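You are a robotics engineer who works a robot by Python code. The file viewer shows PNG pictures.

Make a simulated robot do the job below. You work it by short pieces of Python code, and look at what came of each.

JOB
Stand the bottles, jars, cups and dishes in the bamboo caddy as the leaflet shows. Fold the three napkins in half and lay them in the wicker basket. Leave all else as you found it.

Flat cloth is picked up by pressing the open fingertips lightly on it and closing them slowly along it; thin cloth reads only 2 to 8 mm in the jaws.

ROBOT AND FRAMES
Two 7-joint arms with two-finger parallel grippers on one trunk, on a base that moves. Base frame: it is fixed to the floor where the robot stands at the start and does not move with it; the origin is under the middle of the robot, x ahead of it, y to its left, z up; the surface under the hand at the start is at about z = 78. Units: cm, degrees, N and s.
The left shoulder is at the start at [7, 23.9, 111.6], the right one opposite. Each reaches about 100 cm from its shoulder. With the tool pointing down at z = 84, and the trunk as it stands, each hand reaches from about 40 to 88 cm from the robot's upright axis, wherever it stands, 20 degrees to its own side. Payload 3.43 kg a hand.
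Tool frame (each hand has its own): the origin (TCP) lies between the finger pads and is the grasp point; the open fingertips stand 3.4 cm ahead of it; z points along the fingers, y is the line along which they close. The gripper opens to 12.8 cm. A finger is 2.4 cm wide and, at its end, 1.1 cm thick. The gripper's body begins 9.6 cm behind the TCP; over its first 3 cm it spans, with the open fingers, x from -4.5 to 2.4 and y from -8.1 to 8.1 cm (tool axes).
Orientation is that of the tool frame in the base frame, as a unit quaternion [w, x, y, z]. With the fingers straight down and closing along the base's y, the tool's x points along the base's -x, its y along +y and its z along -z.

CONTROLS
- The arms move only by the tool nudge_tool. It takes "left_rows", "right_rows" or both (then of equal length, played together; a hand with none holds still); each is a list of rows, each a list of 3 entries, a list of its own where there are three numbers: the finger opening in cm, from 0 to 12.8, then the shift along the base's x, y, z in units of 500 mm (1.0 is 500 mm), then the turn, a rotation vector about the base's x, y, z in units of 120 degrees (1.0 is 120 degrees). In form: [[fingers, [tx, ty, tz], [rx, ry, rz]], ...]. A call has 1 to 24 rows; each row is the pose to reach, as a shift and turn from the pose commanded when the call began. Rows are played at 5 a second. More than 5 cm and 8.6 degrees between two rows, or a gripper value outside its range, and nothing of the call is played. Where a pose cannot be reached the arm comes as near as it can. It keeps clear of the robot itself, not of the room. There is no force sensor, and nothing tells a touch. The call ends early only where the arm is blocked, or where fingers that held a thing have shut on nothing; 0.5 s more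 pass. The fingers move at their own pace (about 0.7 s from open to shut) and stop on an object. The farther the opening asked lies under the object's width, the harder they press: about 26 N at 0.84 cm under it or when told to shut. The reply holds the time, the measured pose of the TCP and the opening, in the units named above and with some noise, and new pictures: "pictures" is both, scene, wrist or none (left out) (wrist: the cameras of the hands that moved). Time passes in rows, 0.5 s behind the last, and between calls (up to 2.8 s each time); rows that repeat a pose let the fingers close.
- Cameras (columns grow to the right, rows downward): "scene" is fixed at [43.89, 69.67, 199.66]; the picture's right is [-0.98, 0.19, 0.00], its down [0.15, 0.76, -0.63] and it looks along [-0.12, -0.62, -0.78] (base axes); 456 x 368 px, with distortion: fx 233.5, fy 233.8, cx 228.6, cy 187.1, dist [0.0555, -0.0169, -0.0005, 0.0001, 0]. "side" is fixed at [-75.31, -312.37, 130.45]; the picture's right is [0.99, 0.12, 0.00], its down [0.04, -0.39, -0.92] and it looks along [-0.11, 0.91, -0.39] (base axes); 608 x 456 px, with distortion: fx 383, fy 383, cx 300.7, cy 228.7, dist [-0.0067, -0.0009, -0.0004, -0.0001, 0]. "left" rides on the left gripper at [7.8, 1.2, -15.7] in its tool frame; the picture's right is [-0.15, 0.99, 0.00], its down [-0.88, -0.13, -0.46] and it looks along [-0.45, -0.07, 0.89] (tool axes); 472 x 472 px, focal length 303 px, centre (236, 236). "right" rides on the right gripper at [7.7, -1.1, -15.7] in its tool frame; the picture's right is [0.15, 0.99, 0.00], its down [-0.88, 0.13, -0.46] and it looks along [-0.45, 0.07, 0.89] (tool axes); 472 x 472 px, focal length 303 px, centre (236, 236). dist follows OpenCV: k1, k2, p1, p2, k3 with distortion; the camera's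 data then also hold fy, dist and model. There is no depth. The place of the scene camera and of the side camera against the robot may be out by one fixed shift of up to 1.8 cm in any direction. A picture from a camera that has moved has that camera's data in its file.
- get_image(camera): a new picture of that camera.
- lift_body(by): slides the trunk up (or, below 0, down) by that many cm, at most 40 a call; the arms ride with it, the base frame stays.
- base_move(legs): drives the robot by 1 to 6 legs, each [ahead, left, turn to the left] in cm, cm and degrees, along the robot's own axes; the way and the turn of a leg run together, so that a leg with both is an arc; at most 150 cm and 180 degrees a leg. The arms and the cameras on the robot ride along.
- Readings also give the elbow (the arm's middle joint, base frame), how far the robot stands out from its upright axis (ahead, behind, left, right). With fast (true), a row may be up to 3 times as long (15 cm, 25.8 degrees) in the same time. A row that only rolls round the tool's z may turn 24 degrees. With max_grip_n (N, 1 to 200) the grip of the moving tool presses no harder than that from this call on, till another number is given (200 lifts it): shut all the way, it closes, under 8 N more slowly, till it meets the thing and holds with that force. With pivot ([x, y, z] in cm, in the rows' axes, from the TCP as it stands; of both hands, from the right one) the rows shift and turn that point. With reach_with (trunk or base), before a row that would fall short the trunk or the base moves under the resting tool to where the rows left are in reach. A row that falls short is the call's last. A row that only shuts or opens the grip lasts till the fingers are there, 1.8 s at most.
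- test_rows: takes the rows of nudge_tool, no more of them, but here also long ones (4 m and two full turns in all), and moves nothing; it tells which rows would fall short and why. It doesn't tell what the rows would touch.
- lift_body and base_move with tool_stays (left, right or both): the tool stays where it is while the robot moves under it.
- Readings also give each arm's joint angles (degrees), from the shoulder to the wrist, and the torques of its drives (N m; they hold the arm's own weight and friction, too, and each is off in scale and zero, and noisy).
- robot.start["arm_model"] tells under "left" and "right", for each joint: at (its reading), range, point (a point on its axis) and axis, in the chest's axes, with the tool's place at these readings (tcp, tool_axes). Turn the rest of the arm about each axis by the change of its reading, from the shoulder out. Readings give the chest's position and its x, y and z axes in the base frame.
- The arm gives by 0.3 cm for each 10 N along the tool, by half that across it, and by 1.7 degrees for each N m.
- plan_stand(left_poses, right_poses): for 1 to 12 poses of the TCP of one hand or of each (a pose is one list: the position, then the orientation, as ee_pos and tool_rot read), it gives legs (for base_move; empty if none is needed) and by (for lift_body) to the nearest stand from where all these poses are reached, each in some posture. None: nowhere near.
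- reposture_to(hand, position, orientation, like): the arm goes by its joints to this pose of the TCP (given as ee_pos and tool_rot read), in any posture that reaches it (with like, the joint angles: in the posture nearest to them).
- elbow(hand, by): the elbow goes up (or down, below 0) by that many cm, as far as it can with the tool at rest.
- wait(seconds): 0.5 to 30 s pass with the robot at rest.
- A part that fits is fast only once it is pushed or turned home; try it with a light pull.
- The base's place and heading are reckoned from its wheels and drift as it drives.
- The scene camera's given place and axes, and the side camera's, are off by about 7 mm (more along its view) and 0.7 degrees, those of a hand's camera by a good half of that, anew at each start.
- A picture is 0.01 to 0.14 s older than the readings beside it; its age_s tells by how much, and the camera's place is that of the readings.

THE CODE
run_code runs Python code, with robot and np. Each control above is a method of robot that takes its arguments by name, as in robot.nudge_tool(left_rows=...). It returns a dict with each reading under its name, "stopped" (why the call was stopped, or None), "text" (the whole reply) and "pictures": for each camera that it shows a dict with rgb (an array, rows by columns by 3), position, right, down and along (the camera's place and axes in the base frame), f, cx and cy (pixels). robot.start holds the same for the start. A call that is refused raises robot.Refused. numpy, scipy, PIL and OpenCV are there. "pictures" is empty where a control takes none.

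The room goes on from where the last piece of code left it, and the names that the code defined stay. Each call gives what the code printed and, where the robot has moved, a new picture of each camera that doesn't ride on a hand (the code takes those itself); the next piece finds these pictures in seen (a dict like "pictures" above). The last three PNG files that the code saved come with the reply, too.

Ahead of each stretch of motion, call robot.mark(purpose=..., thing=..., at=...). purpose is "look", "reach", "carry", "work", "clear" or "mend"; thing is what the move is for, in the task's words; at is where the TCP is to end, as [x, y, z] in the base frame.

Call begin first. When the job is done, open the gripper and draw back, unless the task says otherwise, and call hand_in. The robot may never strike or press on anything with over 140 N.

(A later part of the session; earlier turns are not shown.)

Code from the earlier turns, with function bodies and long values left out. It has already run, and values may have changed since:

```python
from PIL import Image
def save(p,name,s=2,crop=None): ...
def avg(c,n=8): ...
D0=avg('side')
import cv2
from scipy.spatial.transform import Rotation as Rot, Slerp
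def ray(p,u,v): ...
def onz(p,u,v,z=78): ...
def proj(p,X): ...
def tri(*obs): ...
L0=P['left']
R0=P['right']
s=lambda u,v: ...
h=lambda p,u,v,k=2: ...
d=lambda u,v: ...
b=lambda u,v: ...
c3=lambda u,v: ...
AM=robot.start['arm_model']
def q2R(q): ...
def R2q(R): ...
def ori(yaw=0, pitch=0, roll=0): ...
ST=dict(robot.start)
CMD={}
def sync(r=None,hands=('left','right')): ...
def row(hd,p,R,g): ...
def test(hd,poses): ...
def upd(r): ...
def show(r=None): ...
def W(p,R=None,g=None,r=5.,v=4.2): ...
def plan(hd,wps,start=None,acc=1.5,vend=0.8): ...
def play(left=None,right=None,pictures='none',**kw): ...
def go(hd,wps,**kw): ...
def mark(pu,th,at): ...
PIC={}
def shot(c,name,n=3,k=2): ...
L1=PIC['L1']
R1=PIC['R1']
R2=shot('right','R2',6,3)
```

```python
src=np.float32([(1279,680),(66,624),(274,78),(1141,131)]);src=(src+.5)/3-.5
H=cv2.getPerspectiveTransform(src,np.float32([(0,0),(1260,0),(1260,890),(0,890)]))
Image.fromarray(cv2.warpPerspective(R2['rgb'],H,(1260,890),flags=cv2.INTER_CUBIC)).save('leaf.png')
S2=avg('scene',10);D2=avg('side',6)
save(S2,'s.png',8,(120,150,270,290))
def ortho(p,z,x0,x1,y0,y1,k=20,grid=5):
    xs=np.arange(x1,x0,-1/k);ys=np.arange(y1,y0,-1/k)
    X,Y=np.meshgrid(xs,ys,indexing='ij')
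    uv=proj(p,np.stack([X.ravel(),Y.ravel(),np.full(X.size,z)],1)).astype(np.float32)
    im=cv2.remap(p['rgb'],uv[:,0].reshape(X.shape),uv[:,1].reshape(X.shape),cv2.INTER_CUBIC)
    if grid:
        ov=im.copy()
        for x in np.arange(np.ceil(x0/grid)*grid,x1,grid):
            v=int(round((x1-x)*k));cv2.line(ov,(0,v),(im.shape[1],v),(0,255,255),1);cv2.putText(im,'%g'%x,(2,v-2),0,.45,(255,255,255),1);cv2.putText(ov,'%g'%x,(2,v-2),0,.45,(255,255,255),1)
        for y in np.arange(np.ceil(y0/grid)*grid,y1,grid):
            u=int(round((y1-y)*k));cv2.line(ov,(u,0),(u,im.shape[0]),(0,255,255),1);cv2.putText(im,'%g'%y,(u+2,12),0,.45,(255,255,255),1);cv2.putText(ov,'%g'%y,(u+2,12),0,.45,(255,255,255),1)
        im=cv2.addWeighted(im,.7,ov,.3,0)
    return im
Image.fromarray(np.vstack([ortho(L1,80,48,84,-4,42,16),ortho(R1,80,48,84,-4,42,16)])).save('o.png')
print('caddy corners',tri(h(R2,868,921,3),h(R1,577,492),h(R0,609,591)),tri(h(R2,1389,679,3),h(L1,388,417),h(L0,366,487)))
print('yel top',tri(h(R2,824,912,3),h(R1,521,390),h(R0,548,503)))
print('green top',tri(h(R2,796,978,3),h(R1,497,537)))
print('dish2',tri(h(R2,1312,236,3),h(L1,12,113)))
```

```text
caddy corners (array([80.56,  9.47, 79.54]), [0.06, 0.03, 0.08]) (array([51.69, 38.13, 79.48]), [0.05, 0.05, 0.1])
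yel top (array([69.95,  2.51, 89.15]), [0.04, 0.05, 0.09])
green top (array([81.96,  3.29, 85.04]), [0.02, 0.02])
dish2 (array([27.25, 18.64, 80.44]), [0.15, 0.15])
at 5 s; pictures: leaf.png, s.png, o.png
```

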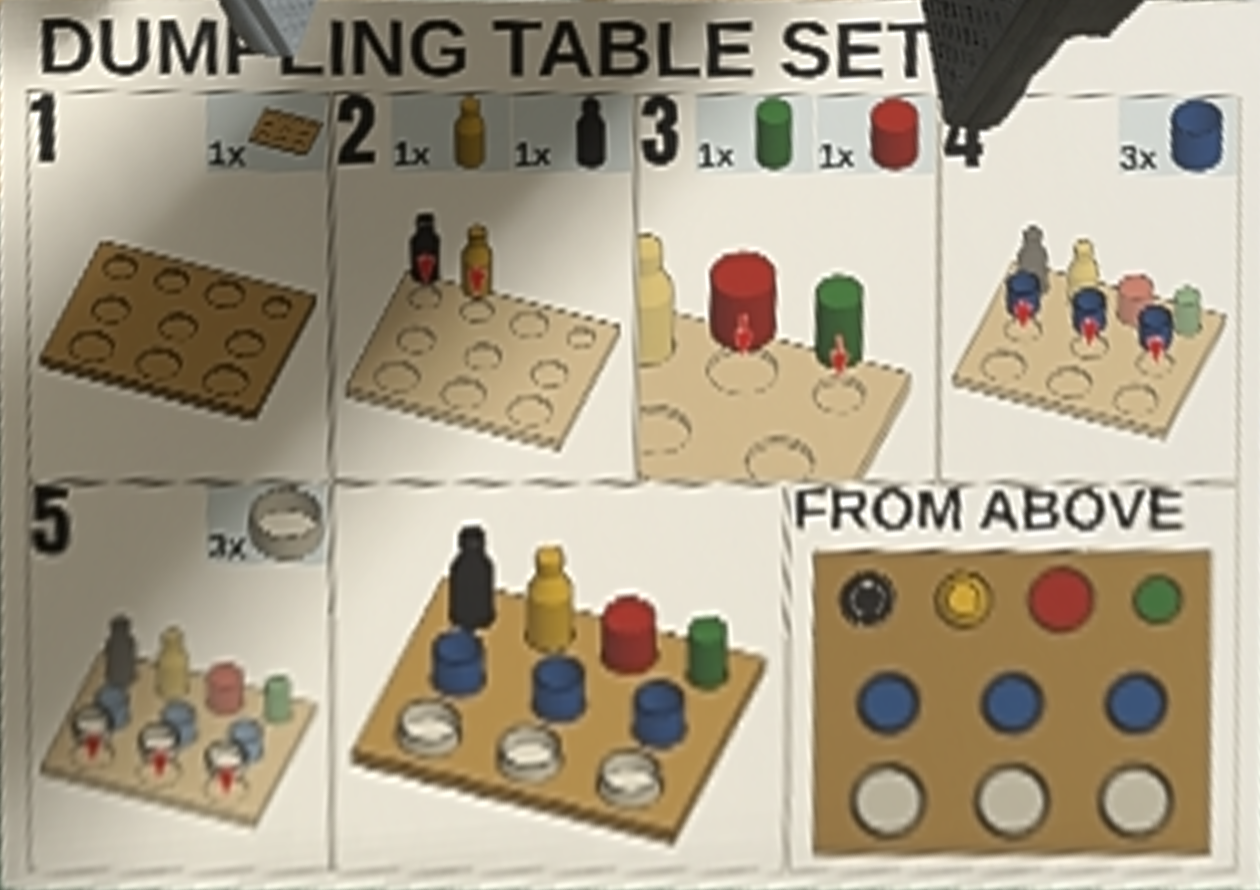

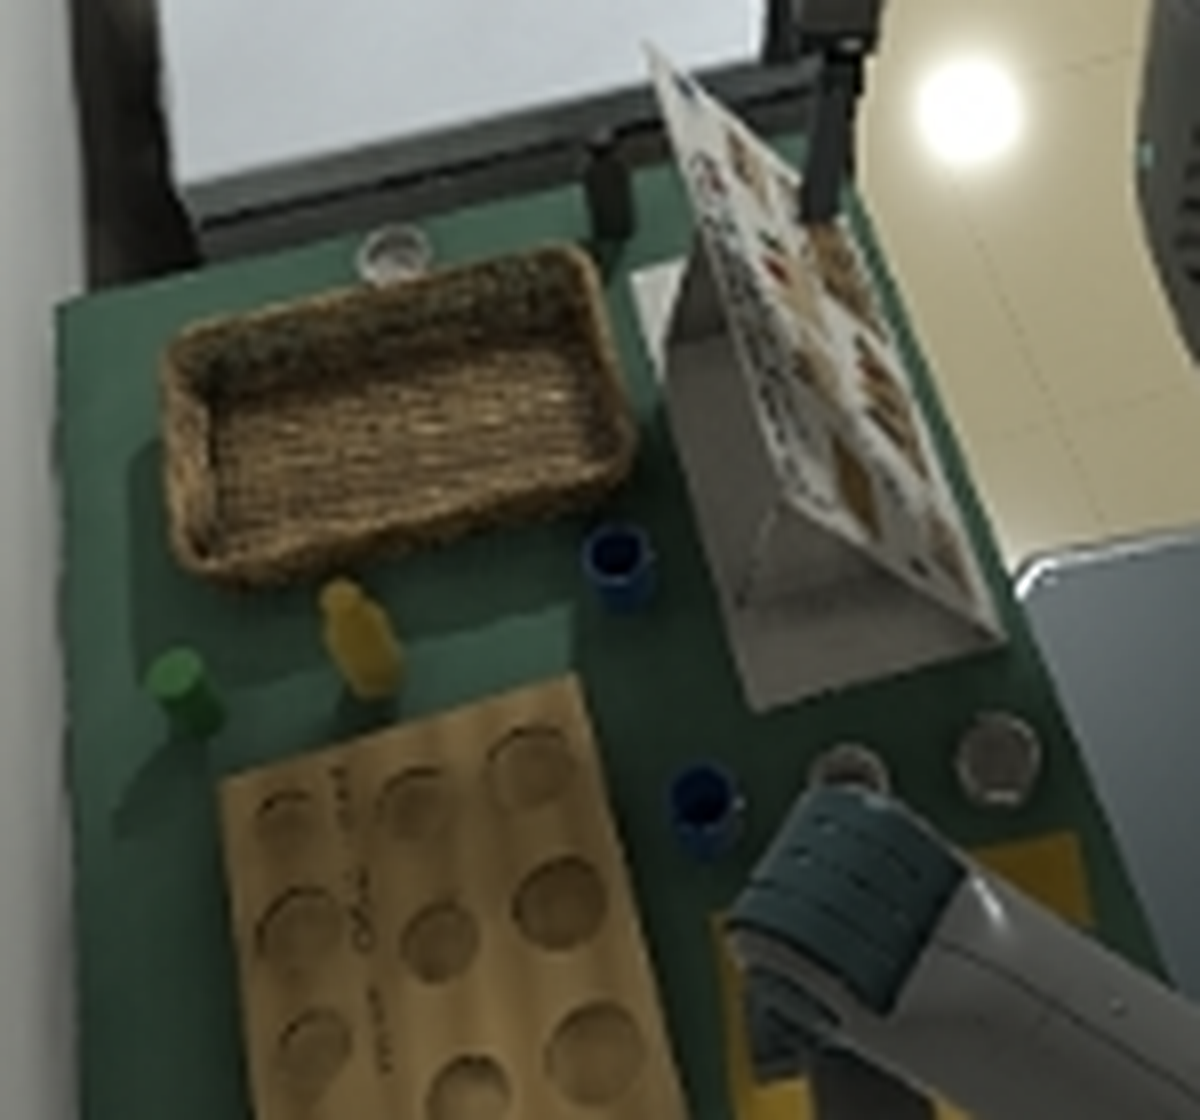

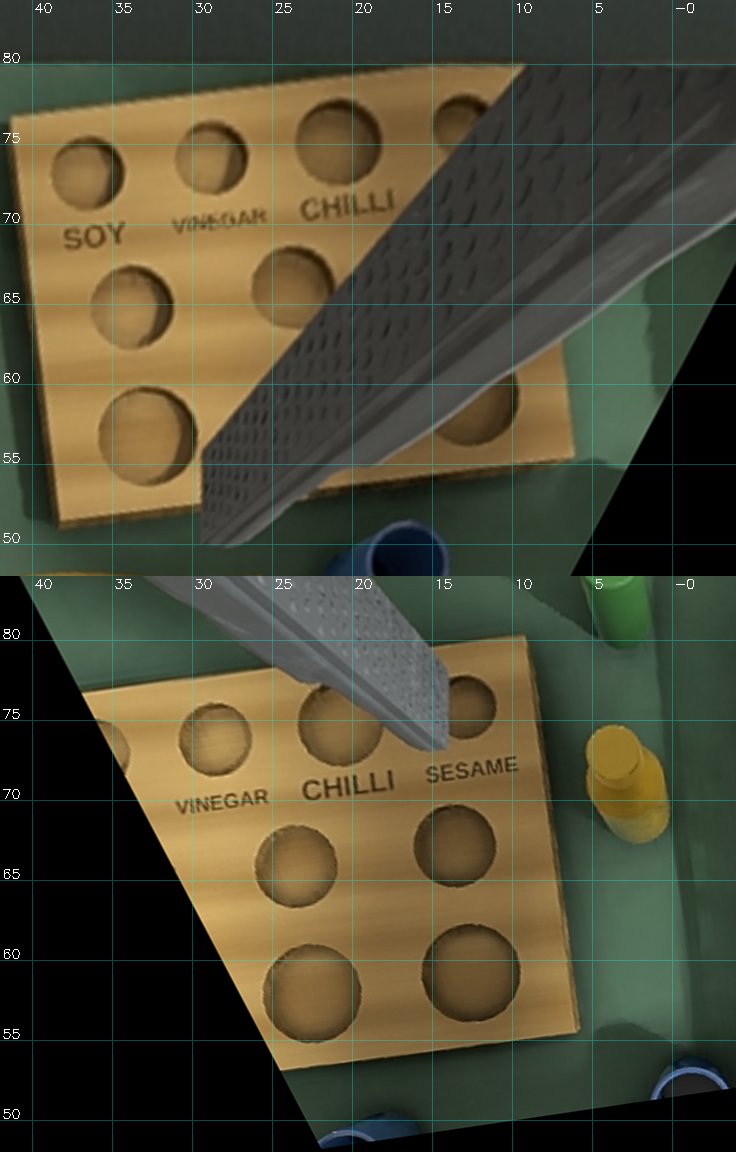

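```python
# tool pose belonging to each picture, from its told camera pose
def camR(p): 
    M=np.stack([p['right'],p['down'],p['along']],1);U,_,Vt=np.linalg.svd(M);return Rot.from_matrix(U@Vt)
MOUNT={}
for hd in('left','right'):
    ps=[];Rs=[]
    r=upd(robot.wait(seconds=0.5)) if False else None
    p=robot.get_image(camera=hd)['pictures'][hd]
    Rt=q2R(ST[hd+'_tool_rot']);t=Rt.inv().apply(p['position']-np.array(ST[hd+'_ee_pos']))
    print(hd,t,(Rt.inv()*camR(p)).as_matrix().T.round(4).tolist())
    MOUNT[hd]=(t,Rt.inv()*camR(p))
def toolcam(hd):
    t,R=MOUNT[hd];M=R.as_matrix();return dict(position=t,right=M[:,0],down=M[:,1],along=M[:,2],f=303.2,cx=236.,cy=236.)
ims=[]
for hd,p in(('left',L1),('right',R1)):
    for sg in(-1,1):
        pts=[(x,sg*y,3.4) for x in(1.2,-1.2) for y in(6.4,7.5)]+[(1.2,sg*6.4,0),(-1.2,sg*6.4,0)]
        uv=proj(toolcam(hd),pts);c=uv[:4].mean(0).astype(int);x0,y0=c[0]-30,c[1]-20
        im=cv2.resize(p['rgb'][y0:y0+60,x0:x0+60],None,fx=10,fy=10,interpolation=cv2.INTER_CUBIC)
        for u,v in uv: cv2.circle(im,(int((u-x0+.5)*10),int((v-y0+.5)*10)),4,(255,0,0),-1)
        print(hd,sg,x0,y0,uv.round(1).tolist());ims.append(im)
Image.fromarray(np.vstack([np.hstack(ims[:2]),np.hstack(ims[2:])])).save('f.png')
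```

```text
left [  7.84   1.03 -15.68] [[-0.1454, 0.9894, -0.0014], [-0.8808, -0.1301, -0.4553], [-0.4506, -0.065, 0.8903]]
right [  7.68  -1.08 -15.73] [[0.1473, 0.9891, -0.001], [-0.881, 0.1308, -0.4547], [-0.4496, 0.0678, 0.8906]]
left -1 108 204 [[141.0, 208.2], [125.3, 210.5], [150.7, 239.4], [135.7, 241.4], [124.6, 230.3], [136.8, 265.3]]
left 1 310 177 [[332.6, 181.4], [349.8, 178.9], [332.6, 215.2], [348.9, 213.0], [350.3, 199.7], [349.3, 238.1]]
right -1 101 174 [[139.5, 179.0], [122.2, 176.5], [139.3, 212.9], [123.0, 210.7], [121.9, 196.8], [122.8, 235.6]]
right 1 304 202 [[331.2, 206.2], [346.9, 208.4], [321.5, 237.4], [336.4, 239.5], [347.8, 227.9], [335.5, 263.0]]
at 5 s; pictures: f.png
```

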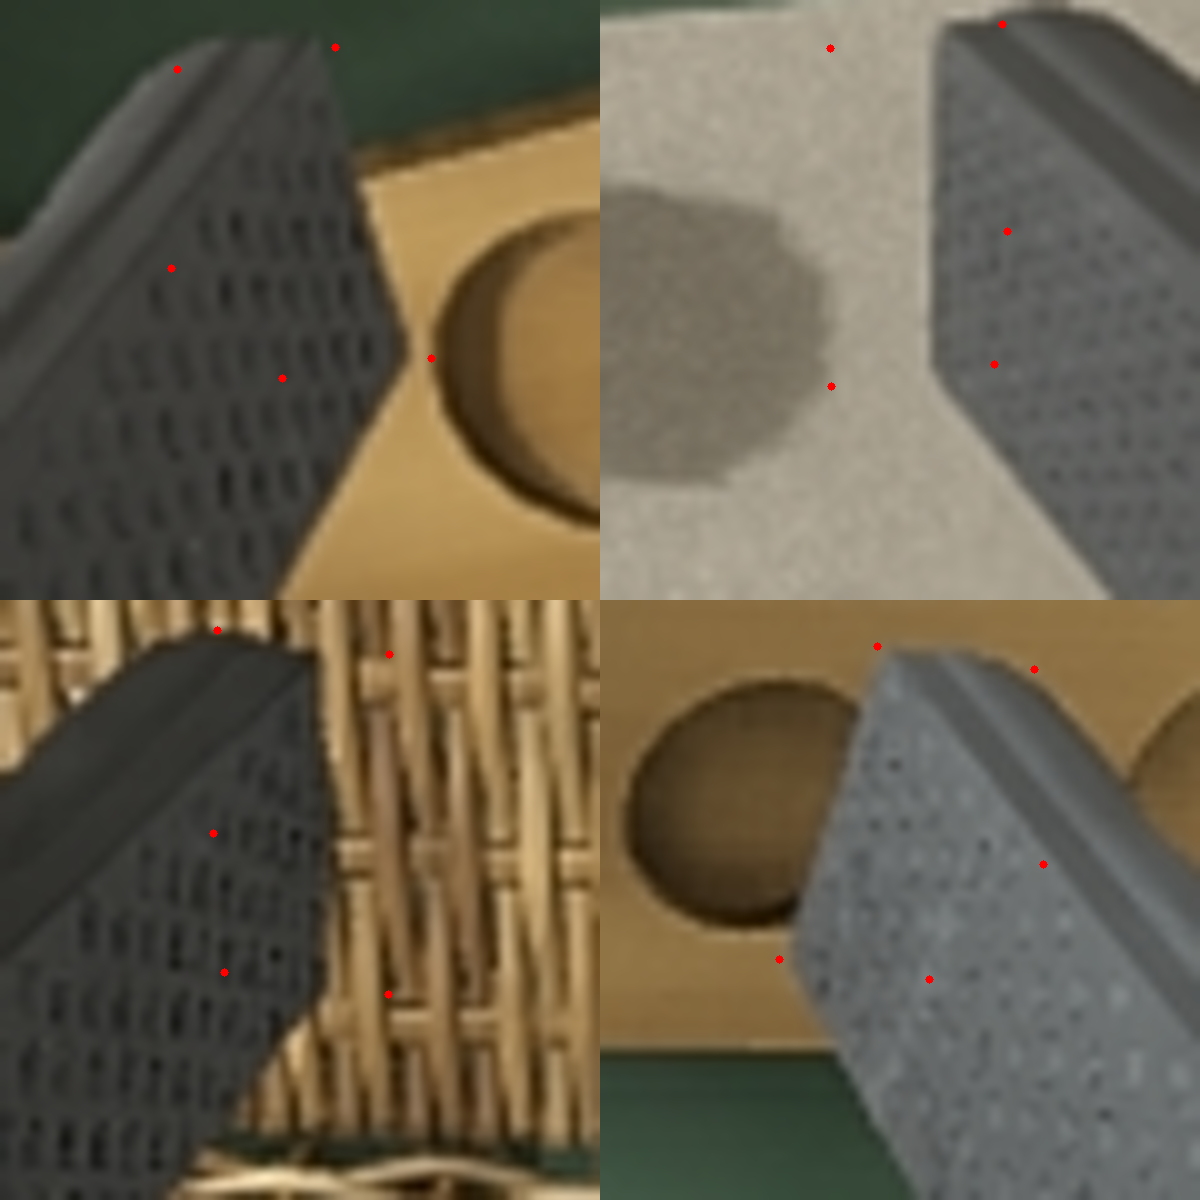

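```python
from scipy.optimize import least_squares
def adj(p,x):
    q=dict(p);R=camR(p);M=(R*Rot.from_rotvec(x[3:6],degrees=True)).as_matrix()
    q['position']=np.array(p['position'])+R.apply(x[:3]);q['right'],q['down'],q['along']=M.T;return q
s8=lambda u,v:(120+(u+.5)/8-.5,150+(v+.5)/8-.5)
pairs=[(s(541,882)[1:],onz(*h(L0,542,391),78.2)),(s(495,623)[1:],onz(*h(L1,226,398),78.2)),(s(563,938)[1:],onz(*h(L0,616,367),78.2)),(s(529,956)[1:],onz(*h(L0,631,414),78.2)),
(s(723,571)[1:],onz(*h(L1,83,28),78.2)),(s(241,1045)[1:],onz(*h(L1,623,606),78.2)),
(s(481,755)[1:],(51.5,38.2,79.7)),(s8(573,674),(55.55,6,79.7)),(s8(219,779),(80.4,9.4,79.7)),(s(224,848)[1:],onz(*h(L1,472,646),79.7)),(s8(341,594),(69.95,2.5,89.15)),(s8(175,673),(81.96,3.29,85.04)),
(s8(1004,638),onz(*h(R2,1141,131,3),78.3)),(s8(832,132),onz(*h(R2,22,16,3),78))]
def f(x): 
    q=adj(S2,x);return np.r_[np.concatenate([proj(q,X)[0]-uv for uv,X in pairs[:-1]]),x[:3]/2,x[3:]/0.8]
sol=least_squares(f,np.zeros(6));print(sol.x,sol.fun);XS=sol.x;S2c=adj(S2,XS)
print('leaf TL',tri((S2c,*s8(790,497)),h(R2,1279,680,3)),'TR',tri((S2c,*s8(645,40)),h(R2,66,624,3)),'BL',onz(*h(R2,1141,131,3),78.3),'BR',onz(*h(R2,274,78,3),78.3))
print('dark base',onz(S2c,*s8(612,228),78),'top',onz(S2c,*s8(603,142),89.2),'dish3',onz(S2c,*s8(394,250),80.4),'cup3',onz(*h(R2,150,272,3),83.5))
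print('plate',onz(S2c,*s8(630,271),78.3),onz(S2c,*s8(753,712),78.3))
print('basket',[onz(S2c,*s8(*uv),85) for uv in[(160,335),(582,238),(640,458),(185,590)]])
print('basket rim',tri(h(R2,700,958,3),h(R1,378,515)))
print('table',onz(*h(R2,22,16,3),78),onz(*h(R2,1410,88,3),78),onz(S2c,*s8(55,303),78),onz(*h(L1,937,470),78))
for uv in [(975,1100),(1360,968)]: print(uv,onz(S2c,*c3(*uv)[1:],0))
for uv in [(745,660),(810,862),(890,830)]: print(uv,onz(S2c,*c3(*uv)[1:],25))
print('red',tri(h(L0,574,513),h(L1,551,430),(S2c,*s(482,893)[1:])))
print('cup2',tri(h(L1,122,422),(S2c,*s8(703,793))))
print('cup1',onz(S2c,*s8(617,553),83.5))
```

```text
[-1.39  0.53 -3.81 -0.88 -0.22  0.57] [ 0.64  0.26 -0.08 -0.48 -0.16  0.08 -0.08  0.27 -0.03 -0.74 -0.42  0.13  0.25 -0.32  0.43 -0.47  0.24  0.29 -1.28  0.14  0.13  0.67  0.34 -0.28
  0.14  0.36 -0.7   0.26 -1.9  -1.1  -0.27  0.71]
leaf TL (array([ 39.49,  10.5 , 104.73]), [0.09, 0.09]) TR (array([ 43.43, -30.98, 105.12]), [0.06, 0.06]) BL [24.42  9.22 78.3 ] BR [ 28.5  -33.03  78.3 ]
dark base [ 48.46 -36.87  78.  ] top [ 47.91 -36.51  89.2 ] dish3 [ 66.79 -36.04  80.4 ] cup3 [ 37.08 -37.94  83.5 ]
plate [ 47.48 -31.47  78.3 ] [43.54 11.11 78.3 ]
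basket [array([ 84.27, -26.84,  85.  ]), array([ 50.84, -30.15,  85.  ]), array([48.76, -7.68, 85.  ]), array([81.69, -3.1 , 85.  ])]
basket rim (array([81.44, -4.7 , 84.73]), [0.26, 0.26])
table [ 27.79 -44.77  78.  ] [20.86 21.35 78.  ] [ 95.26 -38.01  78.  ] [64.15 84.79 78.  ]
(975, 1100) [-16.91  78.73   0.  ]
(1360, 968) [-119.69   71.83    0.  ]
(745, 660) [ 10.53 -26.75  25.  ]
(810, 862) [ 9.   29.82 25.  ]
(890, 830) [-12.43  26.46  25.  ]
red (array([52.8 , 50.86, 84.09]), [0.04, 0.1, 0.07])
cup2 (array([47.86, 18.46, 82.7 ]), [0.04, 0.04])
cup1 [51.43 -0.78 83.5 ]
at 5 s; pictures: none, as the robot has not moved
```

```python
def fk(hd,q,chest=None):
    m=AM[hd];c=np.array(ST['chest position'] if chest is None else chest,float);C=np.array(ST['chest axes']).T
    R=np.eye(3);t=np.zeros(3);pts=[];ax=[]
    for i in range(7):
        p=np.array(m['point'][i]);a=np.array(m['axis'][i]);a=a/np.linalg.norm(a)
        pts.append(R@p+t);ax.append(R@a)
        Ri=Rot.from_rotvec(a*(q[i]-m['at'][i]),degrees=True).as_matrix()
        t=t+R@(p-Ri@p);R=R@Ri
    return c+C@(R@np.array(m['tcp'])+t),Rot.from_matrix(C@R@np.array(m['tool_axes']).T),np.array(pts)@C.T+c,np.array(ax)@C.T
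def ik(hd,p,R,q,chest=None):
    q=np.array(q,float);rg=np.array(AM[hd]['range'])
    for it in range(30):
        P_,R_,pts,ax=fk(hd,q,chest);e=np.r_[p-P_,(R*R_.inv()).as_rotvec()*20]
        if np.linalg.norm(e)<.02:break
        J=np.vstack([np.cross(ax,P_-pts).T,ax.T*20]);dq=J.T@np.linalg.solve(J@J.T+np.eye(6)*.5,e)
        q=np.clip(q+np.degrees(dq)*min(1,.3/np.abs(dq).max()),rg[:,0],rg[:,1])
    return q,np.linalg.norm(e)
TL,TR,BL,BR=map(np.array,[(39.5,10.5,104.8),(43.4,-31,105),(24.4,9.2,78.3),(28.5,-33,78.3)])
uu,vv=np.meshgrid(np.linspace(0,1,43),np.linspace(0,1,30));uu=uu.reshape(-1,1);vv=vv.reshape(-1,1)
LEAF=(BL*(1-uu)+BR*uu)*(1-vv)+(TL*(1-uu)+TR*uu)*vv
def segd(X,a,b_):
    t=np.clip((X-a)@(b_-a)/((b_-a)@(b_-a)),0,1);return np.linalg.norm(X-a-t[:,None]*(b_-a),axis=1).min()
def boxd(X,lo,hi): return np.linalg.norm(np.maximum(0,np.maximum(np.array(lo)-X,X-np.array(hi))),axis=1).min()
def handd(X,p,R,g):
    T=R.inv().apply(X-p)
    return min(boxd(T,(-1.3,-g/2-2.2,-9.6),(1.3,g/2+2.2,3.4)),boxd(T,(-4.5,-8.1,-15),(3.5,8.1,-9.6)),boxd(T,(0,-4,-20),(10.5,4,-14)),segd(T,np.array([0,0,-17.]),np.array([0,0,-25.]))-6)
wally=lambda x:80+0.1*x
def check(hd,tr,q=None,chest=None,quiet=False):
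    q=ST[hd+'_joint angles'] if q is None else q;mn=[99,99,99];em=0
    for p,R,g in tr:
        q,e=ik(hd,p,R,q,chest);em=max(em,e);_,_,pts,_=fk(hd,q,chest)
        mn[0]=min(mn[0],handd(LEAF,p,R,g));mn[1]=min(mn[1],segd(LEAF,pts[1],pts[3])-7,segd(LEAF,pts[3],pts[5])-6.5)
        mn[2]=min(mn[2],wally(pts[3][0])-pts[3][1]-8)
    if not quiet: print(hd,len(tr),'rows; leaflet-hand %.1f leaflet-arm %.1f wall-elbow %.1f'%tuple(mn),'ikerr %.2f'%em,'q',q.round(0),'elbow',pts[3].round(0))
    return q
def trows(**tr):
    n=max(len(v) for v in tr.values());idx=np.unique(np.linspace(0,n-1,min(n,24)).round().astype(int))
    print(robot.test_rows(**{k+'_rows':[row(k,*v[min(i,len(v)-1)]) for i in idx] for k,v in tr.items()})['text'])
for hd in('left','right'):
    P_,R_,pts,_=fk(hd,ST[hd+'_joint angles']);print(P_,ST[hd+'_ee_pos'],pts[3],ST[hd+'_elbow'])
zax=lambda R:R.apply([0,0,1])
Rd=ori(90,20);Gd=np.array([48.3,-36.7,84.5])
tr_r=plan('right',[W((44,-28,116),ori(50,15),r=8),W((48.3,-43,111),Rd,9,r=6),W(Gd-11*zax(Rd),Rd,8.5)])()
Ry=ori(7,0);Gy=np.array([69.95,2.5,84.5])
tr_l=plan('left',[W((62,18,107),ori(4),r=10),W(Gy+[0,0,11],Ry,8.5)])()
qr=check('right',tr_r);ql=check('left',tr_l)
trows(left=tr_l,right=tr_r)
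```

```text
[ 41.74  46.49 110.58] [42.12, 46.64, 110.34] [ 14.57  65.9  128.51] [14.6, 65.9, 128.5]
[ 34.45 -10.35 117.29] [34.84, -10.13, 117.17] [ 42.94 -42.01 138.63] [43.0, -41.9, 138.6]
right 18 rows; leaflet-hand 5.7 leaflet-arm 15.3 wall-elbow 99.0 ikerr 22.36 q [  27.   64.  -19.  113.  -91.   98. -172.] elbow [ 19. -62. 107.]
left 16 rows; leaflet-hand 17.1 leaflet-arm 20.7 wall-elbow 8.1 ikerr 0.00 q [  99.    9. -115.   70.  107.  -71.   63.] elbow [ 49.  28. 129.]
right hand would fall short: row 10, 11, 12, 13, 14, 15, 16, 17, 18 (row 10: joint 6, 7 at its end (1 is at the shoulder); short by 2.0 cm and 5.0 degrees; another posture of the arm reaches the last pose; with reach_with the robot looks for a place from which the rows are in reach)
at 5 s; pictures: scene, side
```

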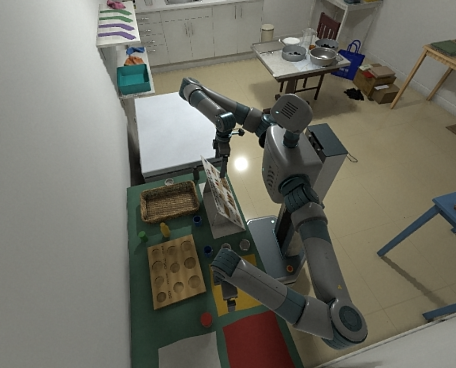

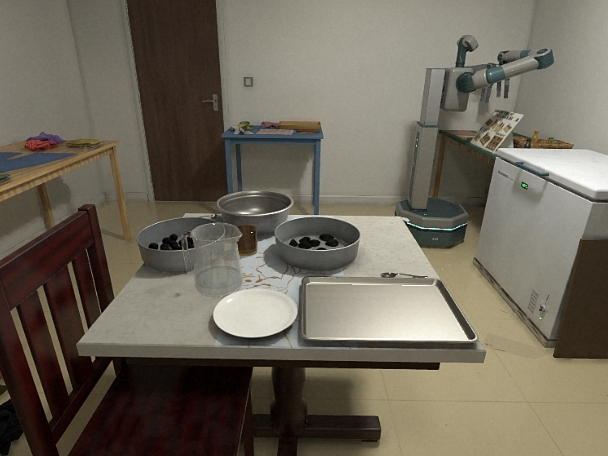

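```python
Rd=ori(-100,-20)
tr_r=plan('right',[W((46,-28,116),ori(-55,-6),r=8),W((47.5,-42,110),Rd,9,r=6),W(Gd-11*zax(Rd),Rd,8.5)])()
tr_l=plan('left',[W((62,18,107),ori(4),r=10),W(Gy+[0,0,11],Ry,8.5)])(len(tr_r))
qr=check('right',tr_r);ql=check('left',tr_l)
check('right',plan('right',[W(Gd,Rd)],start=tr_r[-1])(),qr)
trows(left=tr_l,right=tr_r)
```

```text
right 19 rows; leaflet-hand 5.6 leaflet-arm 14.8 wall-elbow 99.0 ikerr 0.00 q [ 84.  80. -94. 116. -81.  67. -47.] elbow [ 18. -66. 122.]
left 19 rows; leaflet-hand 17.1 leaflet-arm 20.7 wall-elbow 8.0 ikerr 0.02 q [  99.    9. -115.   70.  107.  -71.   63.] elbow [ 49.  28. 129.]
right 5 rows; leaflet-hand 2.1 leaflet-arm 7.7 wall-elbow 99.0 ikerr 0.00 q [  75.   73. -100.  113.  -90.   54.  -43.] elbow [ 22. -64. 119.]
every row is in reach
at 5 s; pictures: scene, side
```

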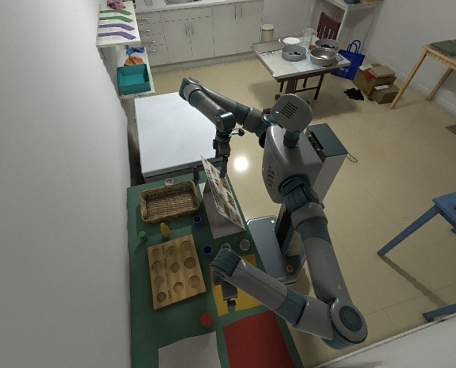

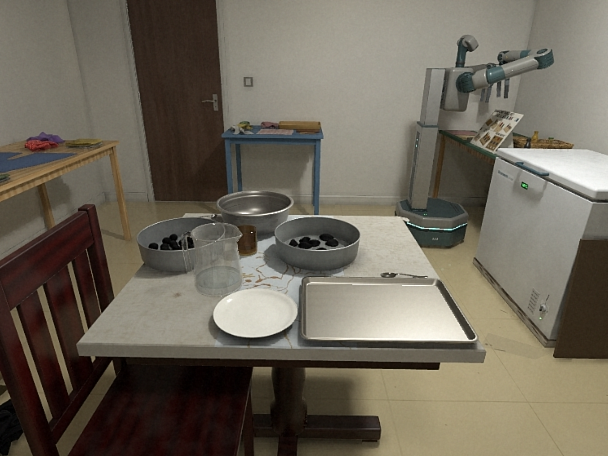

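```python
def shot(c,name,n=3,k=2):
    p=avg(c,n);p['hand']=c;p['open']=ST[c+'_opening'];p['base']=list(ST['robot x, y, heading']);p['tcp']=np.array(ST[c+'_ee_pos']);p['Rt']=q2R(ST[c+'_tool_rot']);PIC[name]=p
    if k: save(p,name+'.png',k)
    return p
for n,p in dict(L0=L0,L1=L1,R0=R0,R1=R1,R2=R2).items():
    p['hand']='left' if n[0]=='L' else 'right';p['open']=12.79;PIC[n]=p
mark('reach','yellow bottle and dark bottle',Gy)
play(left=tr_l,right=tr_r);show()
L2=shot('left','L2');R3=shot('right','R3')
```

```text
left at [69.91, 2.36, 95.74] err [-0.04 -0.14  0.24] 0.5 open 8.4 elbow [49.4, 28.1, 129.1] chest z 123.61 t 10.8
right at [47.51, -40.62, 95.04] err [-0.14 -0.21  0.2 ] 0.2 open 8.68 elbow [17.0, -65.7, 122.1] chest z 123.61 t 10.8
t 10.8 stopped None
  left [69.91, 2.36, 95.74] [0.003, -0.064, 0.998, 0.002] open 8.4 elbow [49.4, 28.1, 129.1] q [99.0, 9.6, -113.7, 71.7, 105.7, -72.0, 65.1]
  right [47.51, -40.62, 95.04] [-0.11, 0.755, 0.633, 0.132] open 8.68 elbow [17.0, -65.7, 122.1] q [81.6, 80.7, -90.6, 117.2, -81.2, 68.5, -46.6]
  chest [0.49, -0.22, 123.61] base [-0.24, -0.06, -0.0] out [75.0, 30.0, 36.0, 73.0]
at 11 s; pictures: scene, side, L2.png, R3.png
```

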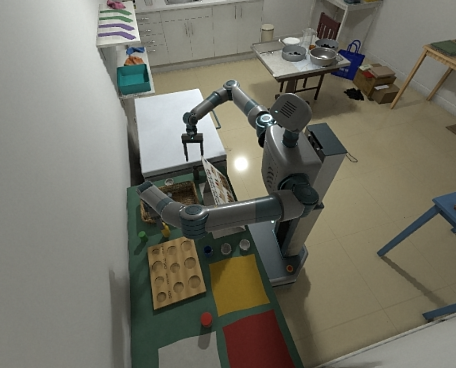

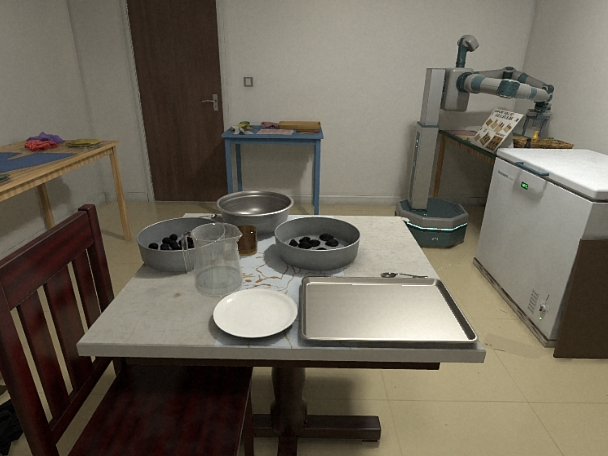

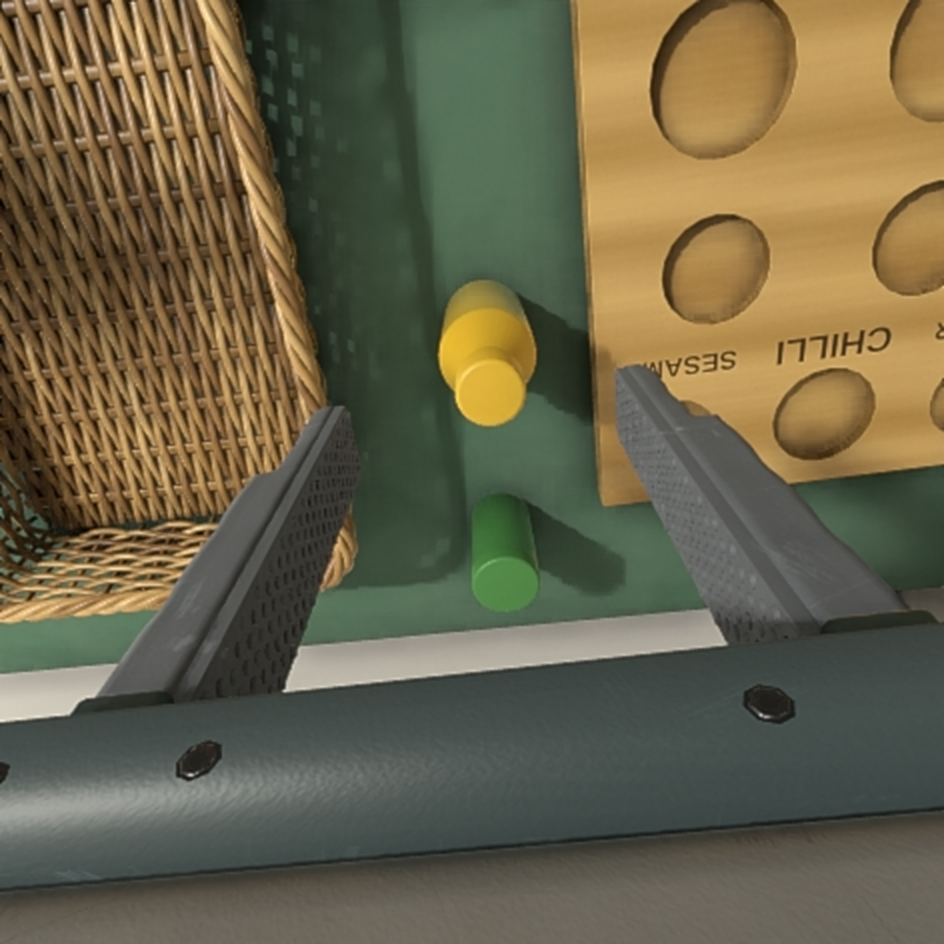

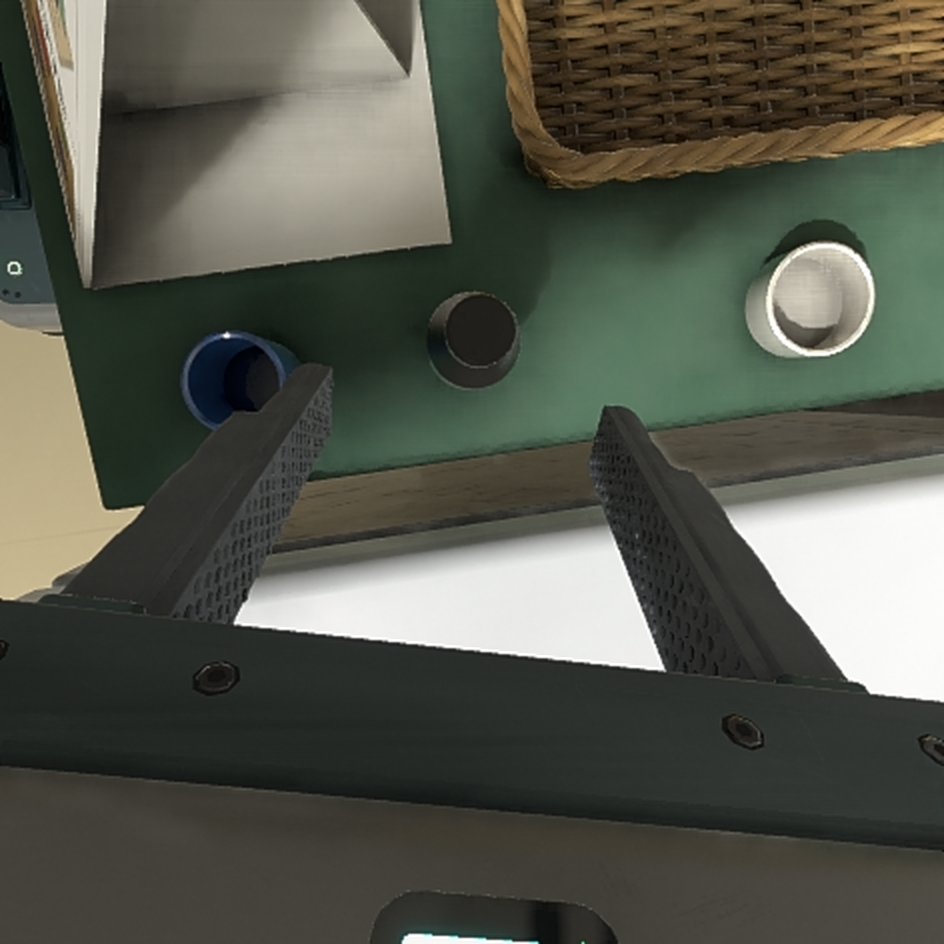

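```python
from scipy.ndimage import map_coordinates,gaussian_filter
def fmask(p):
    """True where the picture shows the hand itself"""
    g=p['open']/2;m=np.zeros((472,472),np.uint8);tc=toolcam(p['hand'])
    for sg in(-1,1):
        pts=[(x,sg*(g+y),z) for x in(-1.6,1.7) for y,z in((-.2,3.5),(1.6,3.5),(2.8,-1),(3,-9),(-.2,-9))]
        cv2.fillConvexPoly(m,cv2.convexHull(proj(tc,pts).astype(np.int32)),1)
    a,b_=(352,305) if p['hand']=='left' else (293,342)
    cv2.fillConvexPoly(m,np.int32([(0,a),(472,b_),(472,472),(0,472)]),1);return m>0
def circ(c,r,n=72):
    t=np.arange(n)*2*np.pi/n;return np.stack([c[0]+r*np.cos(t),c[1]+r*np.sin(t),np.full(n,c[2])],1)
def edges(p,c,r,srch=3,n=72,thr=4,mask=True,sign=0):
    im=gaussian_filter(p['rgb'].astype(float),(.6,.6,0));uv=proj(p,circ(c,r,n));tg=np.roll(uv,-1,0)-np.roll(uv,1,0);N=np.stack([tg[:,1],-tg[:,0]],1);N/=np.linalg.norm(N,axis=1)[:,None]
    if np.mean(np.sum(N*(uv-uv.mean(0)),1))<0:N=-N
    fm=fmask(p) if mask else np.zeros((472,472),bool);out=[];ss=np.arange(-srch-.5,srch+.51,.125)
    for q,nn in zip(uv,N):
        if q.min()<srch+2 or q.max()>469-srch or fm[int(q[1]),int(q[0])]:continue
        P_=q+ss[:,None]*nn;v=np.stack([map_coordinates(im[...,k],[P_[:,1],P_[:,0]],order=1) for k in range(3)],1)
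        dv=v[8:]-v[:-8];g=np.linalg.norm(dv,axis=1) if not sign else sign*dv.sum(1)/1.73;i=g.argmax()
        if g[i]>thr and 0<i<len(g)-1: 
            w=np.clip(g-.7*g[i],0,None)*(abs(np.arange(len(g))-i)<10);out.append(q+nn*(ss[4:-4]@w/w.sum()))
    return np.array(out).reshape(-1,2)
def back(p,uv,z):
    uv=np.atleast_2d(uv);d=p['along']+np.outer((uv[:,0]-p['cx'])/p['f'],p['right'])+np.outer((uv[:,1]-p['cy'])/p['f'],p['down'])
    t=(z-p['position'][2])/d[:,2];return p['position']+d*t[:,None],t/p['f']
def fitc(p,c,r,srch=(5,2.5,1.5),fixr=False,**kw):
    x=np.array([c[0],c[1],r],float)
    for s_ in srch:
        E=edges(p,(x[0],x[1],c[2]),x[2],s_,**kw)
        if len(E)<15:return None,E
        X,sc=back(p,E,c[2])
        x=least_squares(lambda y:np.r_[(np.linalg.norm(X[:,:2]-y[:2],axis=1)-y[2])/sc,(y[2]-r)*(300 if fixr else 3)],x,loss='cauchy',f_scale=.5).x
    return x,E
HOLE=dict(soy=(73.2,36.4,2.3),vin=(74,28.6,2.3),chi=(75,20.8,2.7),ses=(76,13,2.0),c1=(64.8,33.7,2.6),c2=(66,23.6,2.6),c3=(67.2,13.5,2.6),d1=(56.8,32.7,3.1),d2=(58,22.6,3.1),d3=(59.2,12.5,3.1))
HE={}
def holeobs(n,p,zc=79.7,H=None,skip=(),**kw):
    im=cv2.resize(p['rgb'],None,fx=2,fy=2,interpolation=cv2.INTER_CUBIC)
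    for k,(x,y,r) in (H or HOLE).items():
        if k in skip: continue
        c,E=fitc(p,(x,y,zc),r,sign=1,**kw)
        if c is not None and len(E)>28:
            HE[n,k]=E;print(n,k,c,len(E))
            for u,v in E: cv2.circle(im,(int(u*2+1),int(v*2+1)),1,(255,0,0),-1)
    return im
ims=[holeobs(n,PIC[n]) for n in['L0','L1','L2','R0','R1','R2']]
Image.fromarray(np.vstack([np.hstack([i[:720] for i in ims[j:j+2]]) for j in(0,2,4)])).save('o.png')
```

```text
L0 c1 [65.23 33.57  2.63] 53
L0 d1 [57.04 32.56  3.17] 49
L1 soy [73.43 36.49  2.32] 72
L1 vin [74.39 28.69  2.31] 72
L1 chi [75.38 20.69  2.72] 70
L1 c1 [65.01 33.69  2.61] 72
L1 c2 [66.22 23.54  2.64] 38
L1 d1 [56.9  32.71  3.13] 60
L2 c2 [65.88 24.88  2.67] 39
L2 c3 [67.14 14.61  2.67] 72
R0 c3 [67.24 13.82  2.62] 56
R0 d3 [59.2  12.8   3.13] 72
R1 vin [73.9  28.79  2.3 ] 72
R1 ses [75.94 13.12  2.01] 39
R1 c2 [65.91 23.71  2.61] 72
R1 c3 [67.21 13.72  2.6 ] 72
R1 d2 [57.91 22.7   3.11] 72
R1 d3 [59.2  12.7   3.11] 72
R2 chi [74.96 20.79  2.66] 42
R2 ses [75.97 13.06  1.97] 72
R2 c3 [67.27 13.67  2.59] 52
R2 d1 [56.7  32.57  3.08] 43
at 11 s; pictures: none, as the robot has not moved
```

```python
px=lambda u,v,k=2:np.array([(u+.5)/k-.5,(v+.5)/k-.5])
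PT={ 'cadA':{'L0':px(366,487),'L1':px(388,417),'R2':px(1389,679,3)},
 'cadB':{'R0':px(684,83),'R1':px(616,106),'L1':px(41,508)},
 'cadC':{'R0':px(609,591),'R1':px(577,492),'R2':px(868,921,3),'L2':px(604,505)},
 'ytop':{'R0':px(548,503),'R1':px(521,390),'R2':px(824,912,3),'L2':px(491,392)},
 'gtop':{'R1':px(497,537),'L2':px(505,584)},
 'yc1':{'L0':px(542,391),'L1':px(527,341)},'yc2':{'L0':px(159,461),'L1':px(226,398)},
 'rc':{'L0':px(616,367),'L1':px(583,321)},'wc':{'L0':px(631,414),'L1':px(596,360)},
 'tabR':{'R2':px(22,16,3),'R3':px(106,508)},'lfBR':{'R2':px(274,78,3),'R3':px(84,287)}}
FT=[('left',12.79,-1,(139.3,207.3),(148.3,238.3)),('left',12.79,1,(343.7,179.0),(342.7,213.5)),('right',12.79,-1,(132.3,179.2),(134,212)),('right',12.79,1,(332.5,207),(322.7,236.5)),
 ('left',8.4,-1,px(345,407),None),('left',8.4,1,px(616,370),None),('right',8.68,-1,px(333,368),None),('right',8.68,1,px(604,406),None)]
SC=[('left',-1,px(198,760)),('left',1,px(769,703)),('right',-1,px(216,677)),('right',1,px(742,731))]
def ba(verbose=True,usef=True):
    names=sorted({n for n,k in HE}|{n for v in PT.values() for n in v});hk=list(HOLE);pk=list(PT)
    x0=np.r_[np.zeros(12),1.2,-1.2,3.4,0,2.4,4.2,-11,79.7,np.array([HOLE[k] for k in hk]).ravel(),np.concatenate([tri(*[(PIC[n],*uv) for n,uv in PT[k].items()])[0] for k in pk]),np.zeros(6*len(names))]
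    def f(x,rep=False):
        dm=dict(left=x[:6],right=x[6:12]);xn,xf,zt,yo,sx,sy,sz,zc=x[12:20];i=20
        Hh=dict(zip(hk,x[i:i+3*len(hk)].reshape(-1,3)));i+=3*len(hk);Pp=dict(zip(pk,x[i:i+3*len(pk)].reshape(-1,3)));i+=3*len(pk)
        dp=dict(zip(names,x[i:].reshape(-1,6)));C={n:adj(PIC[n],dm[PIC[n]['hand']]+dp[n]) for n in names};r=[]
        for (n,k),E in HE.items():
            X,sc=back(C[n],E,zc);e=(np.linalg.norm(X[:,:2]-Hh[k][:2],axis=1)-Hh[k][2])/sc;r.append(e/.3*np.sqrt(6/72))
            if rep:print(n,k,round(np.median(abs(e)),2),end='; ')
        for k in pk:
            for n,uv in PT[k].items():
                e=proj(C[n],Pp[k])[0]-uv;r.append(e/.6)
                if rep:print(k,n,e,end='; ')
            if k[:3]=='cad':r.append([(Pp[k][2]-zc)/.05])
        T={hd:adj(toolcam(hd),dm[hd]) for hd in dm}
        if usef:
          for hd,g,sg,a,b_ in FT:
            for xx,uv in((xn,a),(xf,b_)):
                if uv is not None:
                    e=proj(T[hd],(xx,sg*(g/2+yo),zt))[0]-uv;r.append(e/1.)
                    if rep:print('ft',e,end='; ')
          for hd,sg,uv in SC: 
            e=proj(T[hd],(sx,sg*sy,sz))[0]-uv;r.append(e/1.)
            if rep:print('sc',e,end='; ')
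        r+=[x[[0,1,2,6,7,8]]/.3,x[[3,4,5,9,10,11]]/.35,[(xn+xf)/.1,(xn-1.2)/.2,(zt-3.4)/.7,yo/.3,(sx-2.4)/1,(sy-4)/3,(sz+11)/3],(x[i:].reshape(-1,6)/[.07,.07,.07,.1,.1,.1]).ravel()]
        if rep:return dm,Hh,Pp,zc,dp
        return np.concatenate([np.ravel(a) for a in r])
    so=least_squares(f,x0,loss='soft_l1',f_scale=1.5,max_nfev=25)
    if verbose: out=f(so.x,True)
    else:
        import io,contextlib
        with contextlib.redirect_stdout(io.StringIO()): out=f(so.x,True)
    sd=np.sqrt(np.diag(np.linalg.pinv(so.jac.T@so.jac)))
    print('\ncost',so.cost,'\nmount',so.x[:12],'\n   sd',sd[:12],'\nfinger',so.x[12:19],'zc',so.x[19],sd[19]);return out
DM,HH,PP,ZC,DP=ba();print(HH,PP,DP)
```

```text
L0 c1 0.14; L0 d1 0.12; L1 soy 0.09; L1 vin 0.11; L1 chi 0.08; L1 c1 0.13; L1 c2 0.12; L1 d1 0.12; L2 c2 0.1; L2 c3 0.07; R0 c3 0.09; R0 d3 0.15; R1 vin 0.09; R1 ses 0.07; R1 c2 0.12; R1 c3 0.11; R1 d2 0.11; R1 d3 0.09; R2 chi 0.07; R2 ses 0.13; R2 c3 0.09; R2 d1 0.12; cadA L0 [-0.54  0.21]; cadA L1 [0.42 0.17]; cadA R2 [ 0.42 -0.25]; cadB R0 [-0.13 -0.15]; cadB R1 [0.72 0.32]; cadB L1 [-0.79  0.33]; cadC R0 [0.06 0.01]; cadC R1 [-0.21 -0.12]; cadC R2 [-0.04  0.21]; cadC L2 [ 0.12 -0.02]; ytop R0 [-0.24 -0.03]; ytop R1 [0.18 0.17]; ytop R2 [0.05 0.15]; ytop L2 [ 0.08 -0.15]; gtop R1 [0.14 0.16]; gtop L2 [-0.12 -0.1 ]; yc1 L0 [ 0. -0.]; yc1 L1 [-0.  0.]; yc2 L0 [-0.07 -0.07]; yc2 L1 [0.08 0.09]; rc L0 [-0.09  0.06]; rc L1 [ 0.11 -0.08]; wc L0 [-0.15  0.09]; wc L1 [ 0.19 -0.12]; tabR R2 [0.06 0.02]; tabR R3 [-0.03  0.05]; lfBR R2 [-0.03 -0.03]; lfBR R3 [ 0.02 -0.03]; ft [-0.05  0.28]; ft [0.49 0.1 ]; ft [-0.1   0.76]; ft [ 0.29 -0.13]; ft [ 1.03 -0.1 ]; ft [-0.42 -0.11]; ft [-0.36 -0.26]; ft [0.04 0.25]; ft [ 0.06 -0.17]; ft [ 0.22 -0.14]; ft [-0.4  -0.13]; ft [ 0.35 -0.19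]; sc [-0.19 -0.27]; sc [-0.02  0.16]; sc [-0.03  0.2 ]; sc [-0.14 -0.09]; 
cost 24.2148626975252 
mount [-0.23  0.21  0.46  0.01 -0.08 -0.26  0.09  0.11 -0.09 -0.19  0.16  0.17] 
   sd [0.04 0.12 0.23 0.14 0.11 0.11 0.04 0.12 0.23 0.13 0.11 0.1 ] 
finger [  1.15  -1.12   2.96   0.14   2.24   3.01 -10.96] zc 80.35418870340645 0.25264603971967964
{'soy': array([72.98, 36.44,  2.27]), 'vin': array([73.96, 28.79,  2.28]), 'chi': array([74.99, 20.94,  2.67]), 'ses': array([75.94, 13.21,  1.98]), 'c1': array([64.75, 33.66,  2.56]), 'c2': array([66.02, 23.73,  2.58]), 'c3': array([67.29, 13.83,  2.58]), 'd1': array([56.81, 32.66,  3.08]), 'd2': array([58.11, 22.73,  3.08]), 'd3': array([59.37, 12.82,  3.08])} {'cadA': array([51.59, 38.05, 80.34]), 'cadB': array([55.7 ,  6.29, 80.33]), 'cadC': array([80.38,  9.53, 80.35]), 'ytop': array([69.94,  2.67, 89.68]), 'gtop': array([81.55,  3.44, 86.13]), 'yc1': array([47.49, 49.72, 78.53]), 'yc2': array([48.77, 24.74, 78.45]), 'rc': array([46.3 , 54.04, 79.45]), 'wc': array([49.74, 55.01, 78.59]), 'tabR': array([ 27.96, -44.23,  78.34]), 'lfBR': array([ 28.64, -32.43,  79.08])} {'L0': array([-0.01,  0.01,  0.02,  0.  , -0.  , -0.01]), 'L1': array([ 0.02,  0.  , -0.03,  0.01, -0.  , -0.02]), 'L2': array([-0.03, -0.03,  0.02,  0.01, -0.05, -0.01]), 'R0': array([ 0.01,  0.01,  0.  , -0.02,  0.02,  0.02]), 'R1': array([ 0.02, -0.  , -0.01,  0.01,  0.01, -0.  ]), 'R2': array([-0.  ,  0.01, -0.  , -0.03, -0.01, -0.  ]), 'R3': array([-0.,  0., -0., -0., -0., -0.])}
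at 11 s; pictures: none, as the robot has not moved
```

```python
def cal(n): p=PIC[n];return adj(p,DM[p['hand']]+DP.get(n,np.zeros(6)))
def draw(p,circs,k=6,half=50,c=None):
    if c is None: c=proj(p,circs[0][0])[0]
    x0,y0=int(np.clip(c[0]-half,0,472-2*half)),int(np.clip(c[1]-half,0,472-2*half))
    im=cv2.resize(p['rgb'][y0:y0+2*half,x0:x0+2*half],None,fx=k,fy=k,interpolation=cv2.INTER_CUBIC)
    im=(255*(im/255.)**.7).astype(np.uint8)
    for cc,r in circs:
        for u,v in proj(p,circ(cc,r,36)): cv2.circle(im,(int((u-x0+.5)*k),int((v-y0+.5)*k)),1,(255,0,255),-1)
    return im
def sheet(ims,name='o.png',n=2):
    ims=list(ims)+[np.zeros_like(ims[0])]*(-len(ims)%n)
    Image.fromarray(np.vstack([np.hstack(ims[i:i+n]) for i in range(0,len(ims),n)])).save(name)
ZT=78.3
c,E=fitc(cal('L2'),(69.94,2.67,89.68),1.3);print('ycap',c);Yc=c
p=cal('R3');t=onz(*h(p,482,330),89.68);c,E=fitc(p,t,1.3,srch=(3,2,1.5));print('dcap',t,c);Dc=c
bot=lambda c:[((c[0],c[1],89.68),c[2]),((c[0],c[1],86),2.0),((c[0],c[1],ZT),2.0)]
t=onz(*h(p,818,298),81);print('dish3',t,fitc(p,t,2.7,srch=(4,2,1.5),sign=-1)[0])
t=onz(*h(p,233,382),83.5);print('cup3',t,fitc(p,t,2.3,srch=(4,2,1.5),sign=-1)[0])
sheet([draw(cal('L2'),bot(Yc)),draw(cal('R0'),bot(Yc),half=60,k=5),draw(cal('R2'),bot(Yc)),draw(cal('R3'),bot(Dc))])
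```

```text
ycap [70.    2.6   1.29]
dcap [ 48.51 -36.35  89.68] [ 48.43 -36.35   1.28]
dish3 [ 66.72 -34.51  81.  ] [ 66.85 -34.58   2.91]
cup3 [ 37.25 -37.72  83.5 ] [ 37.33 -37.85   2.44]
at 11 s; pictures: o.png
```

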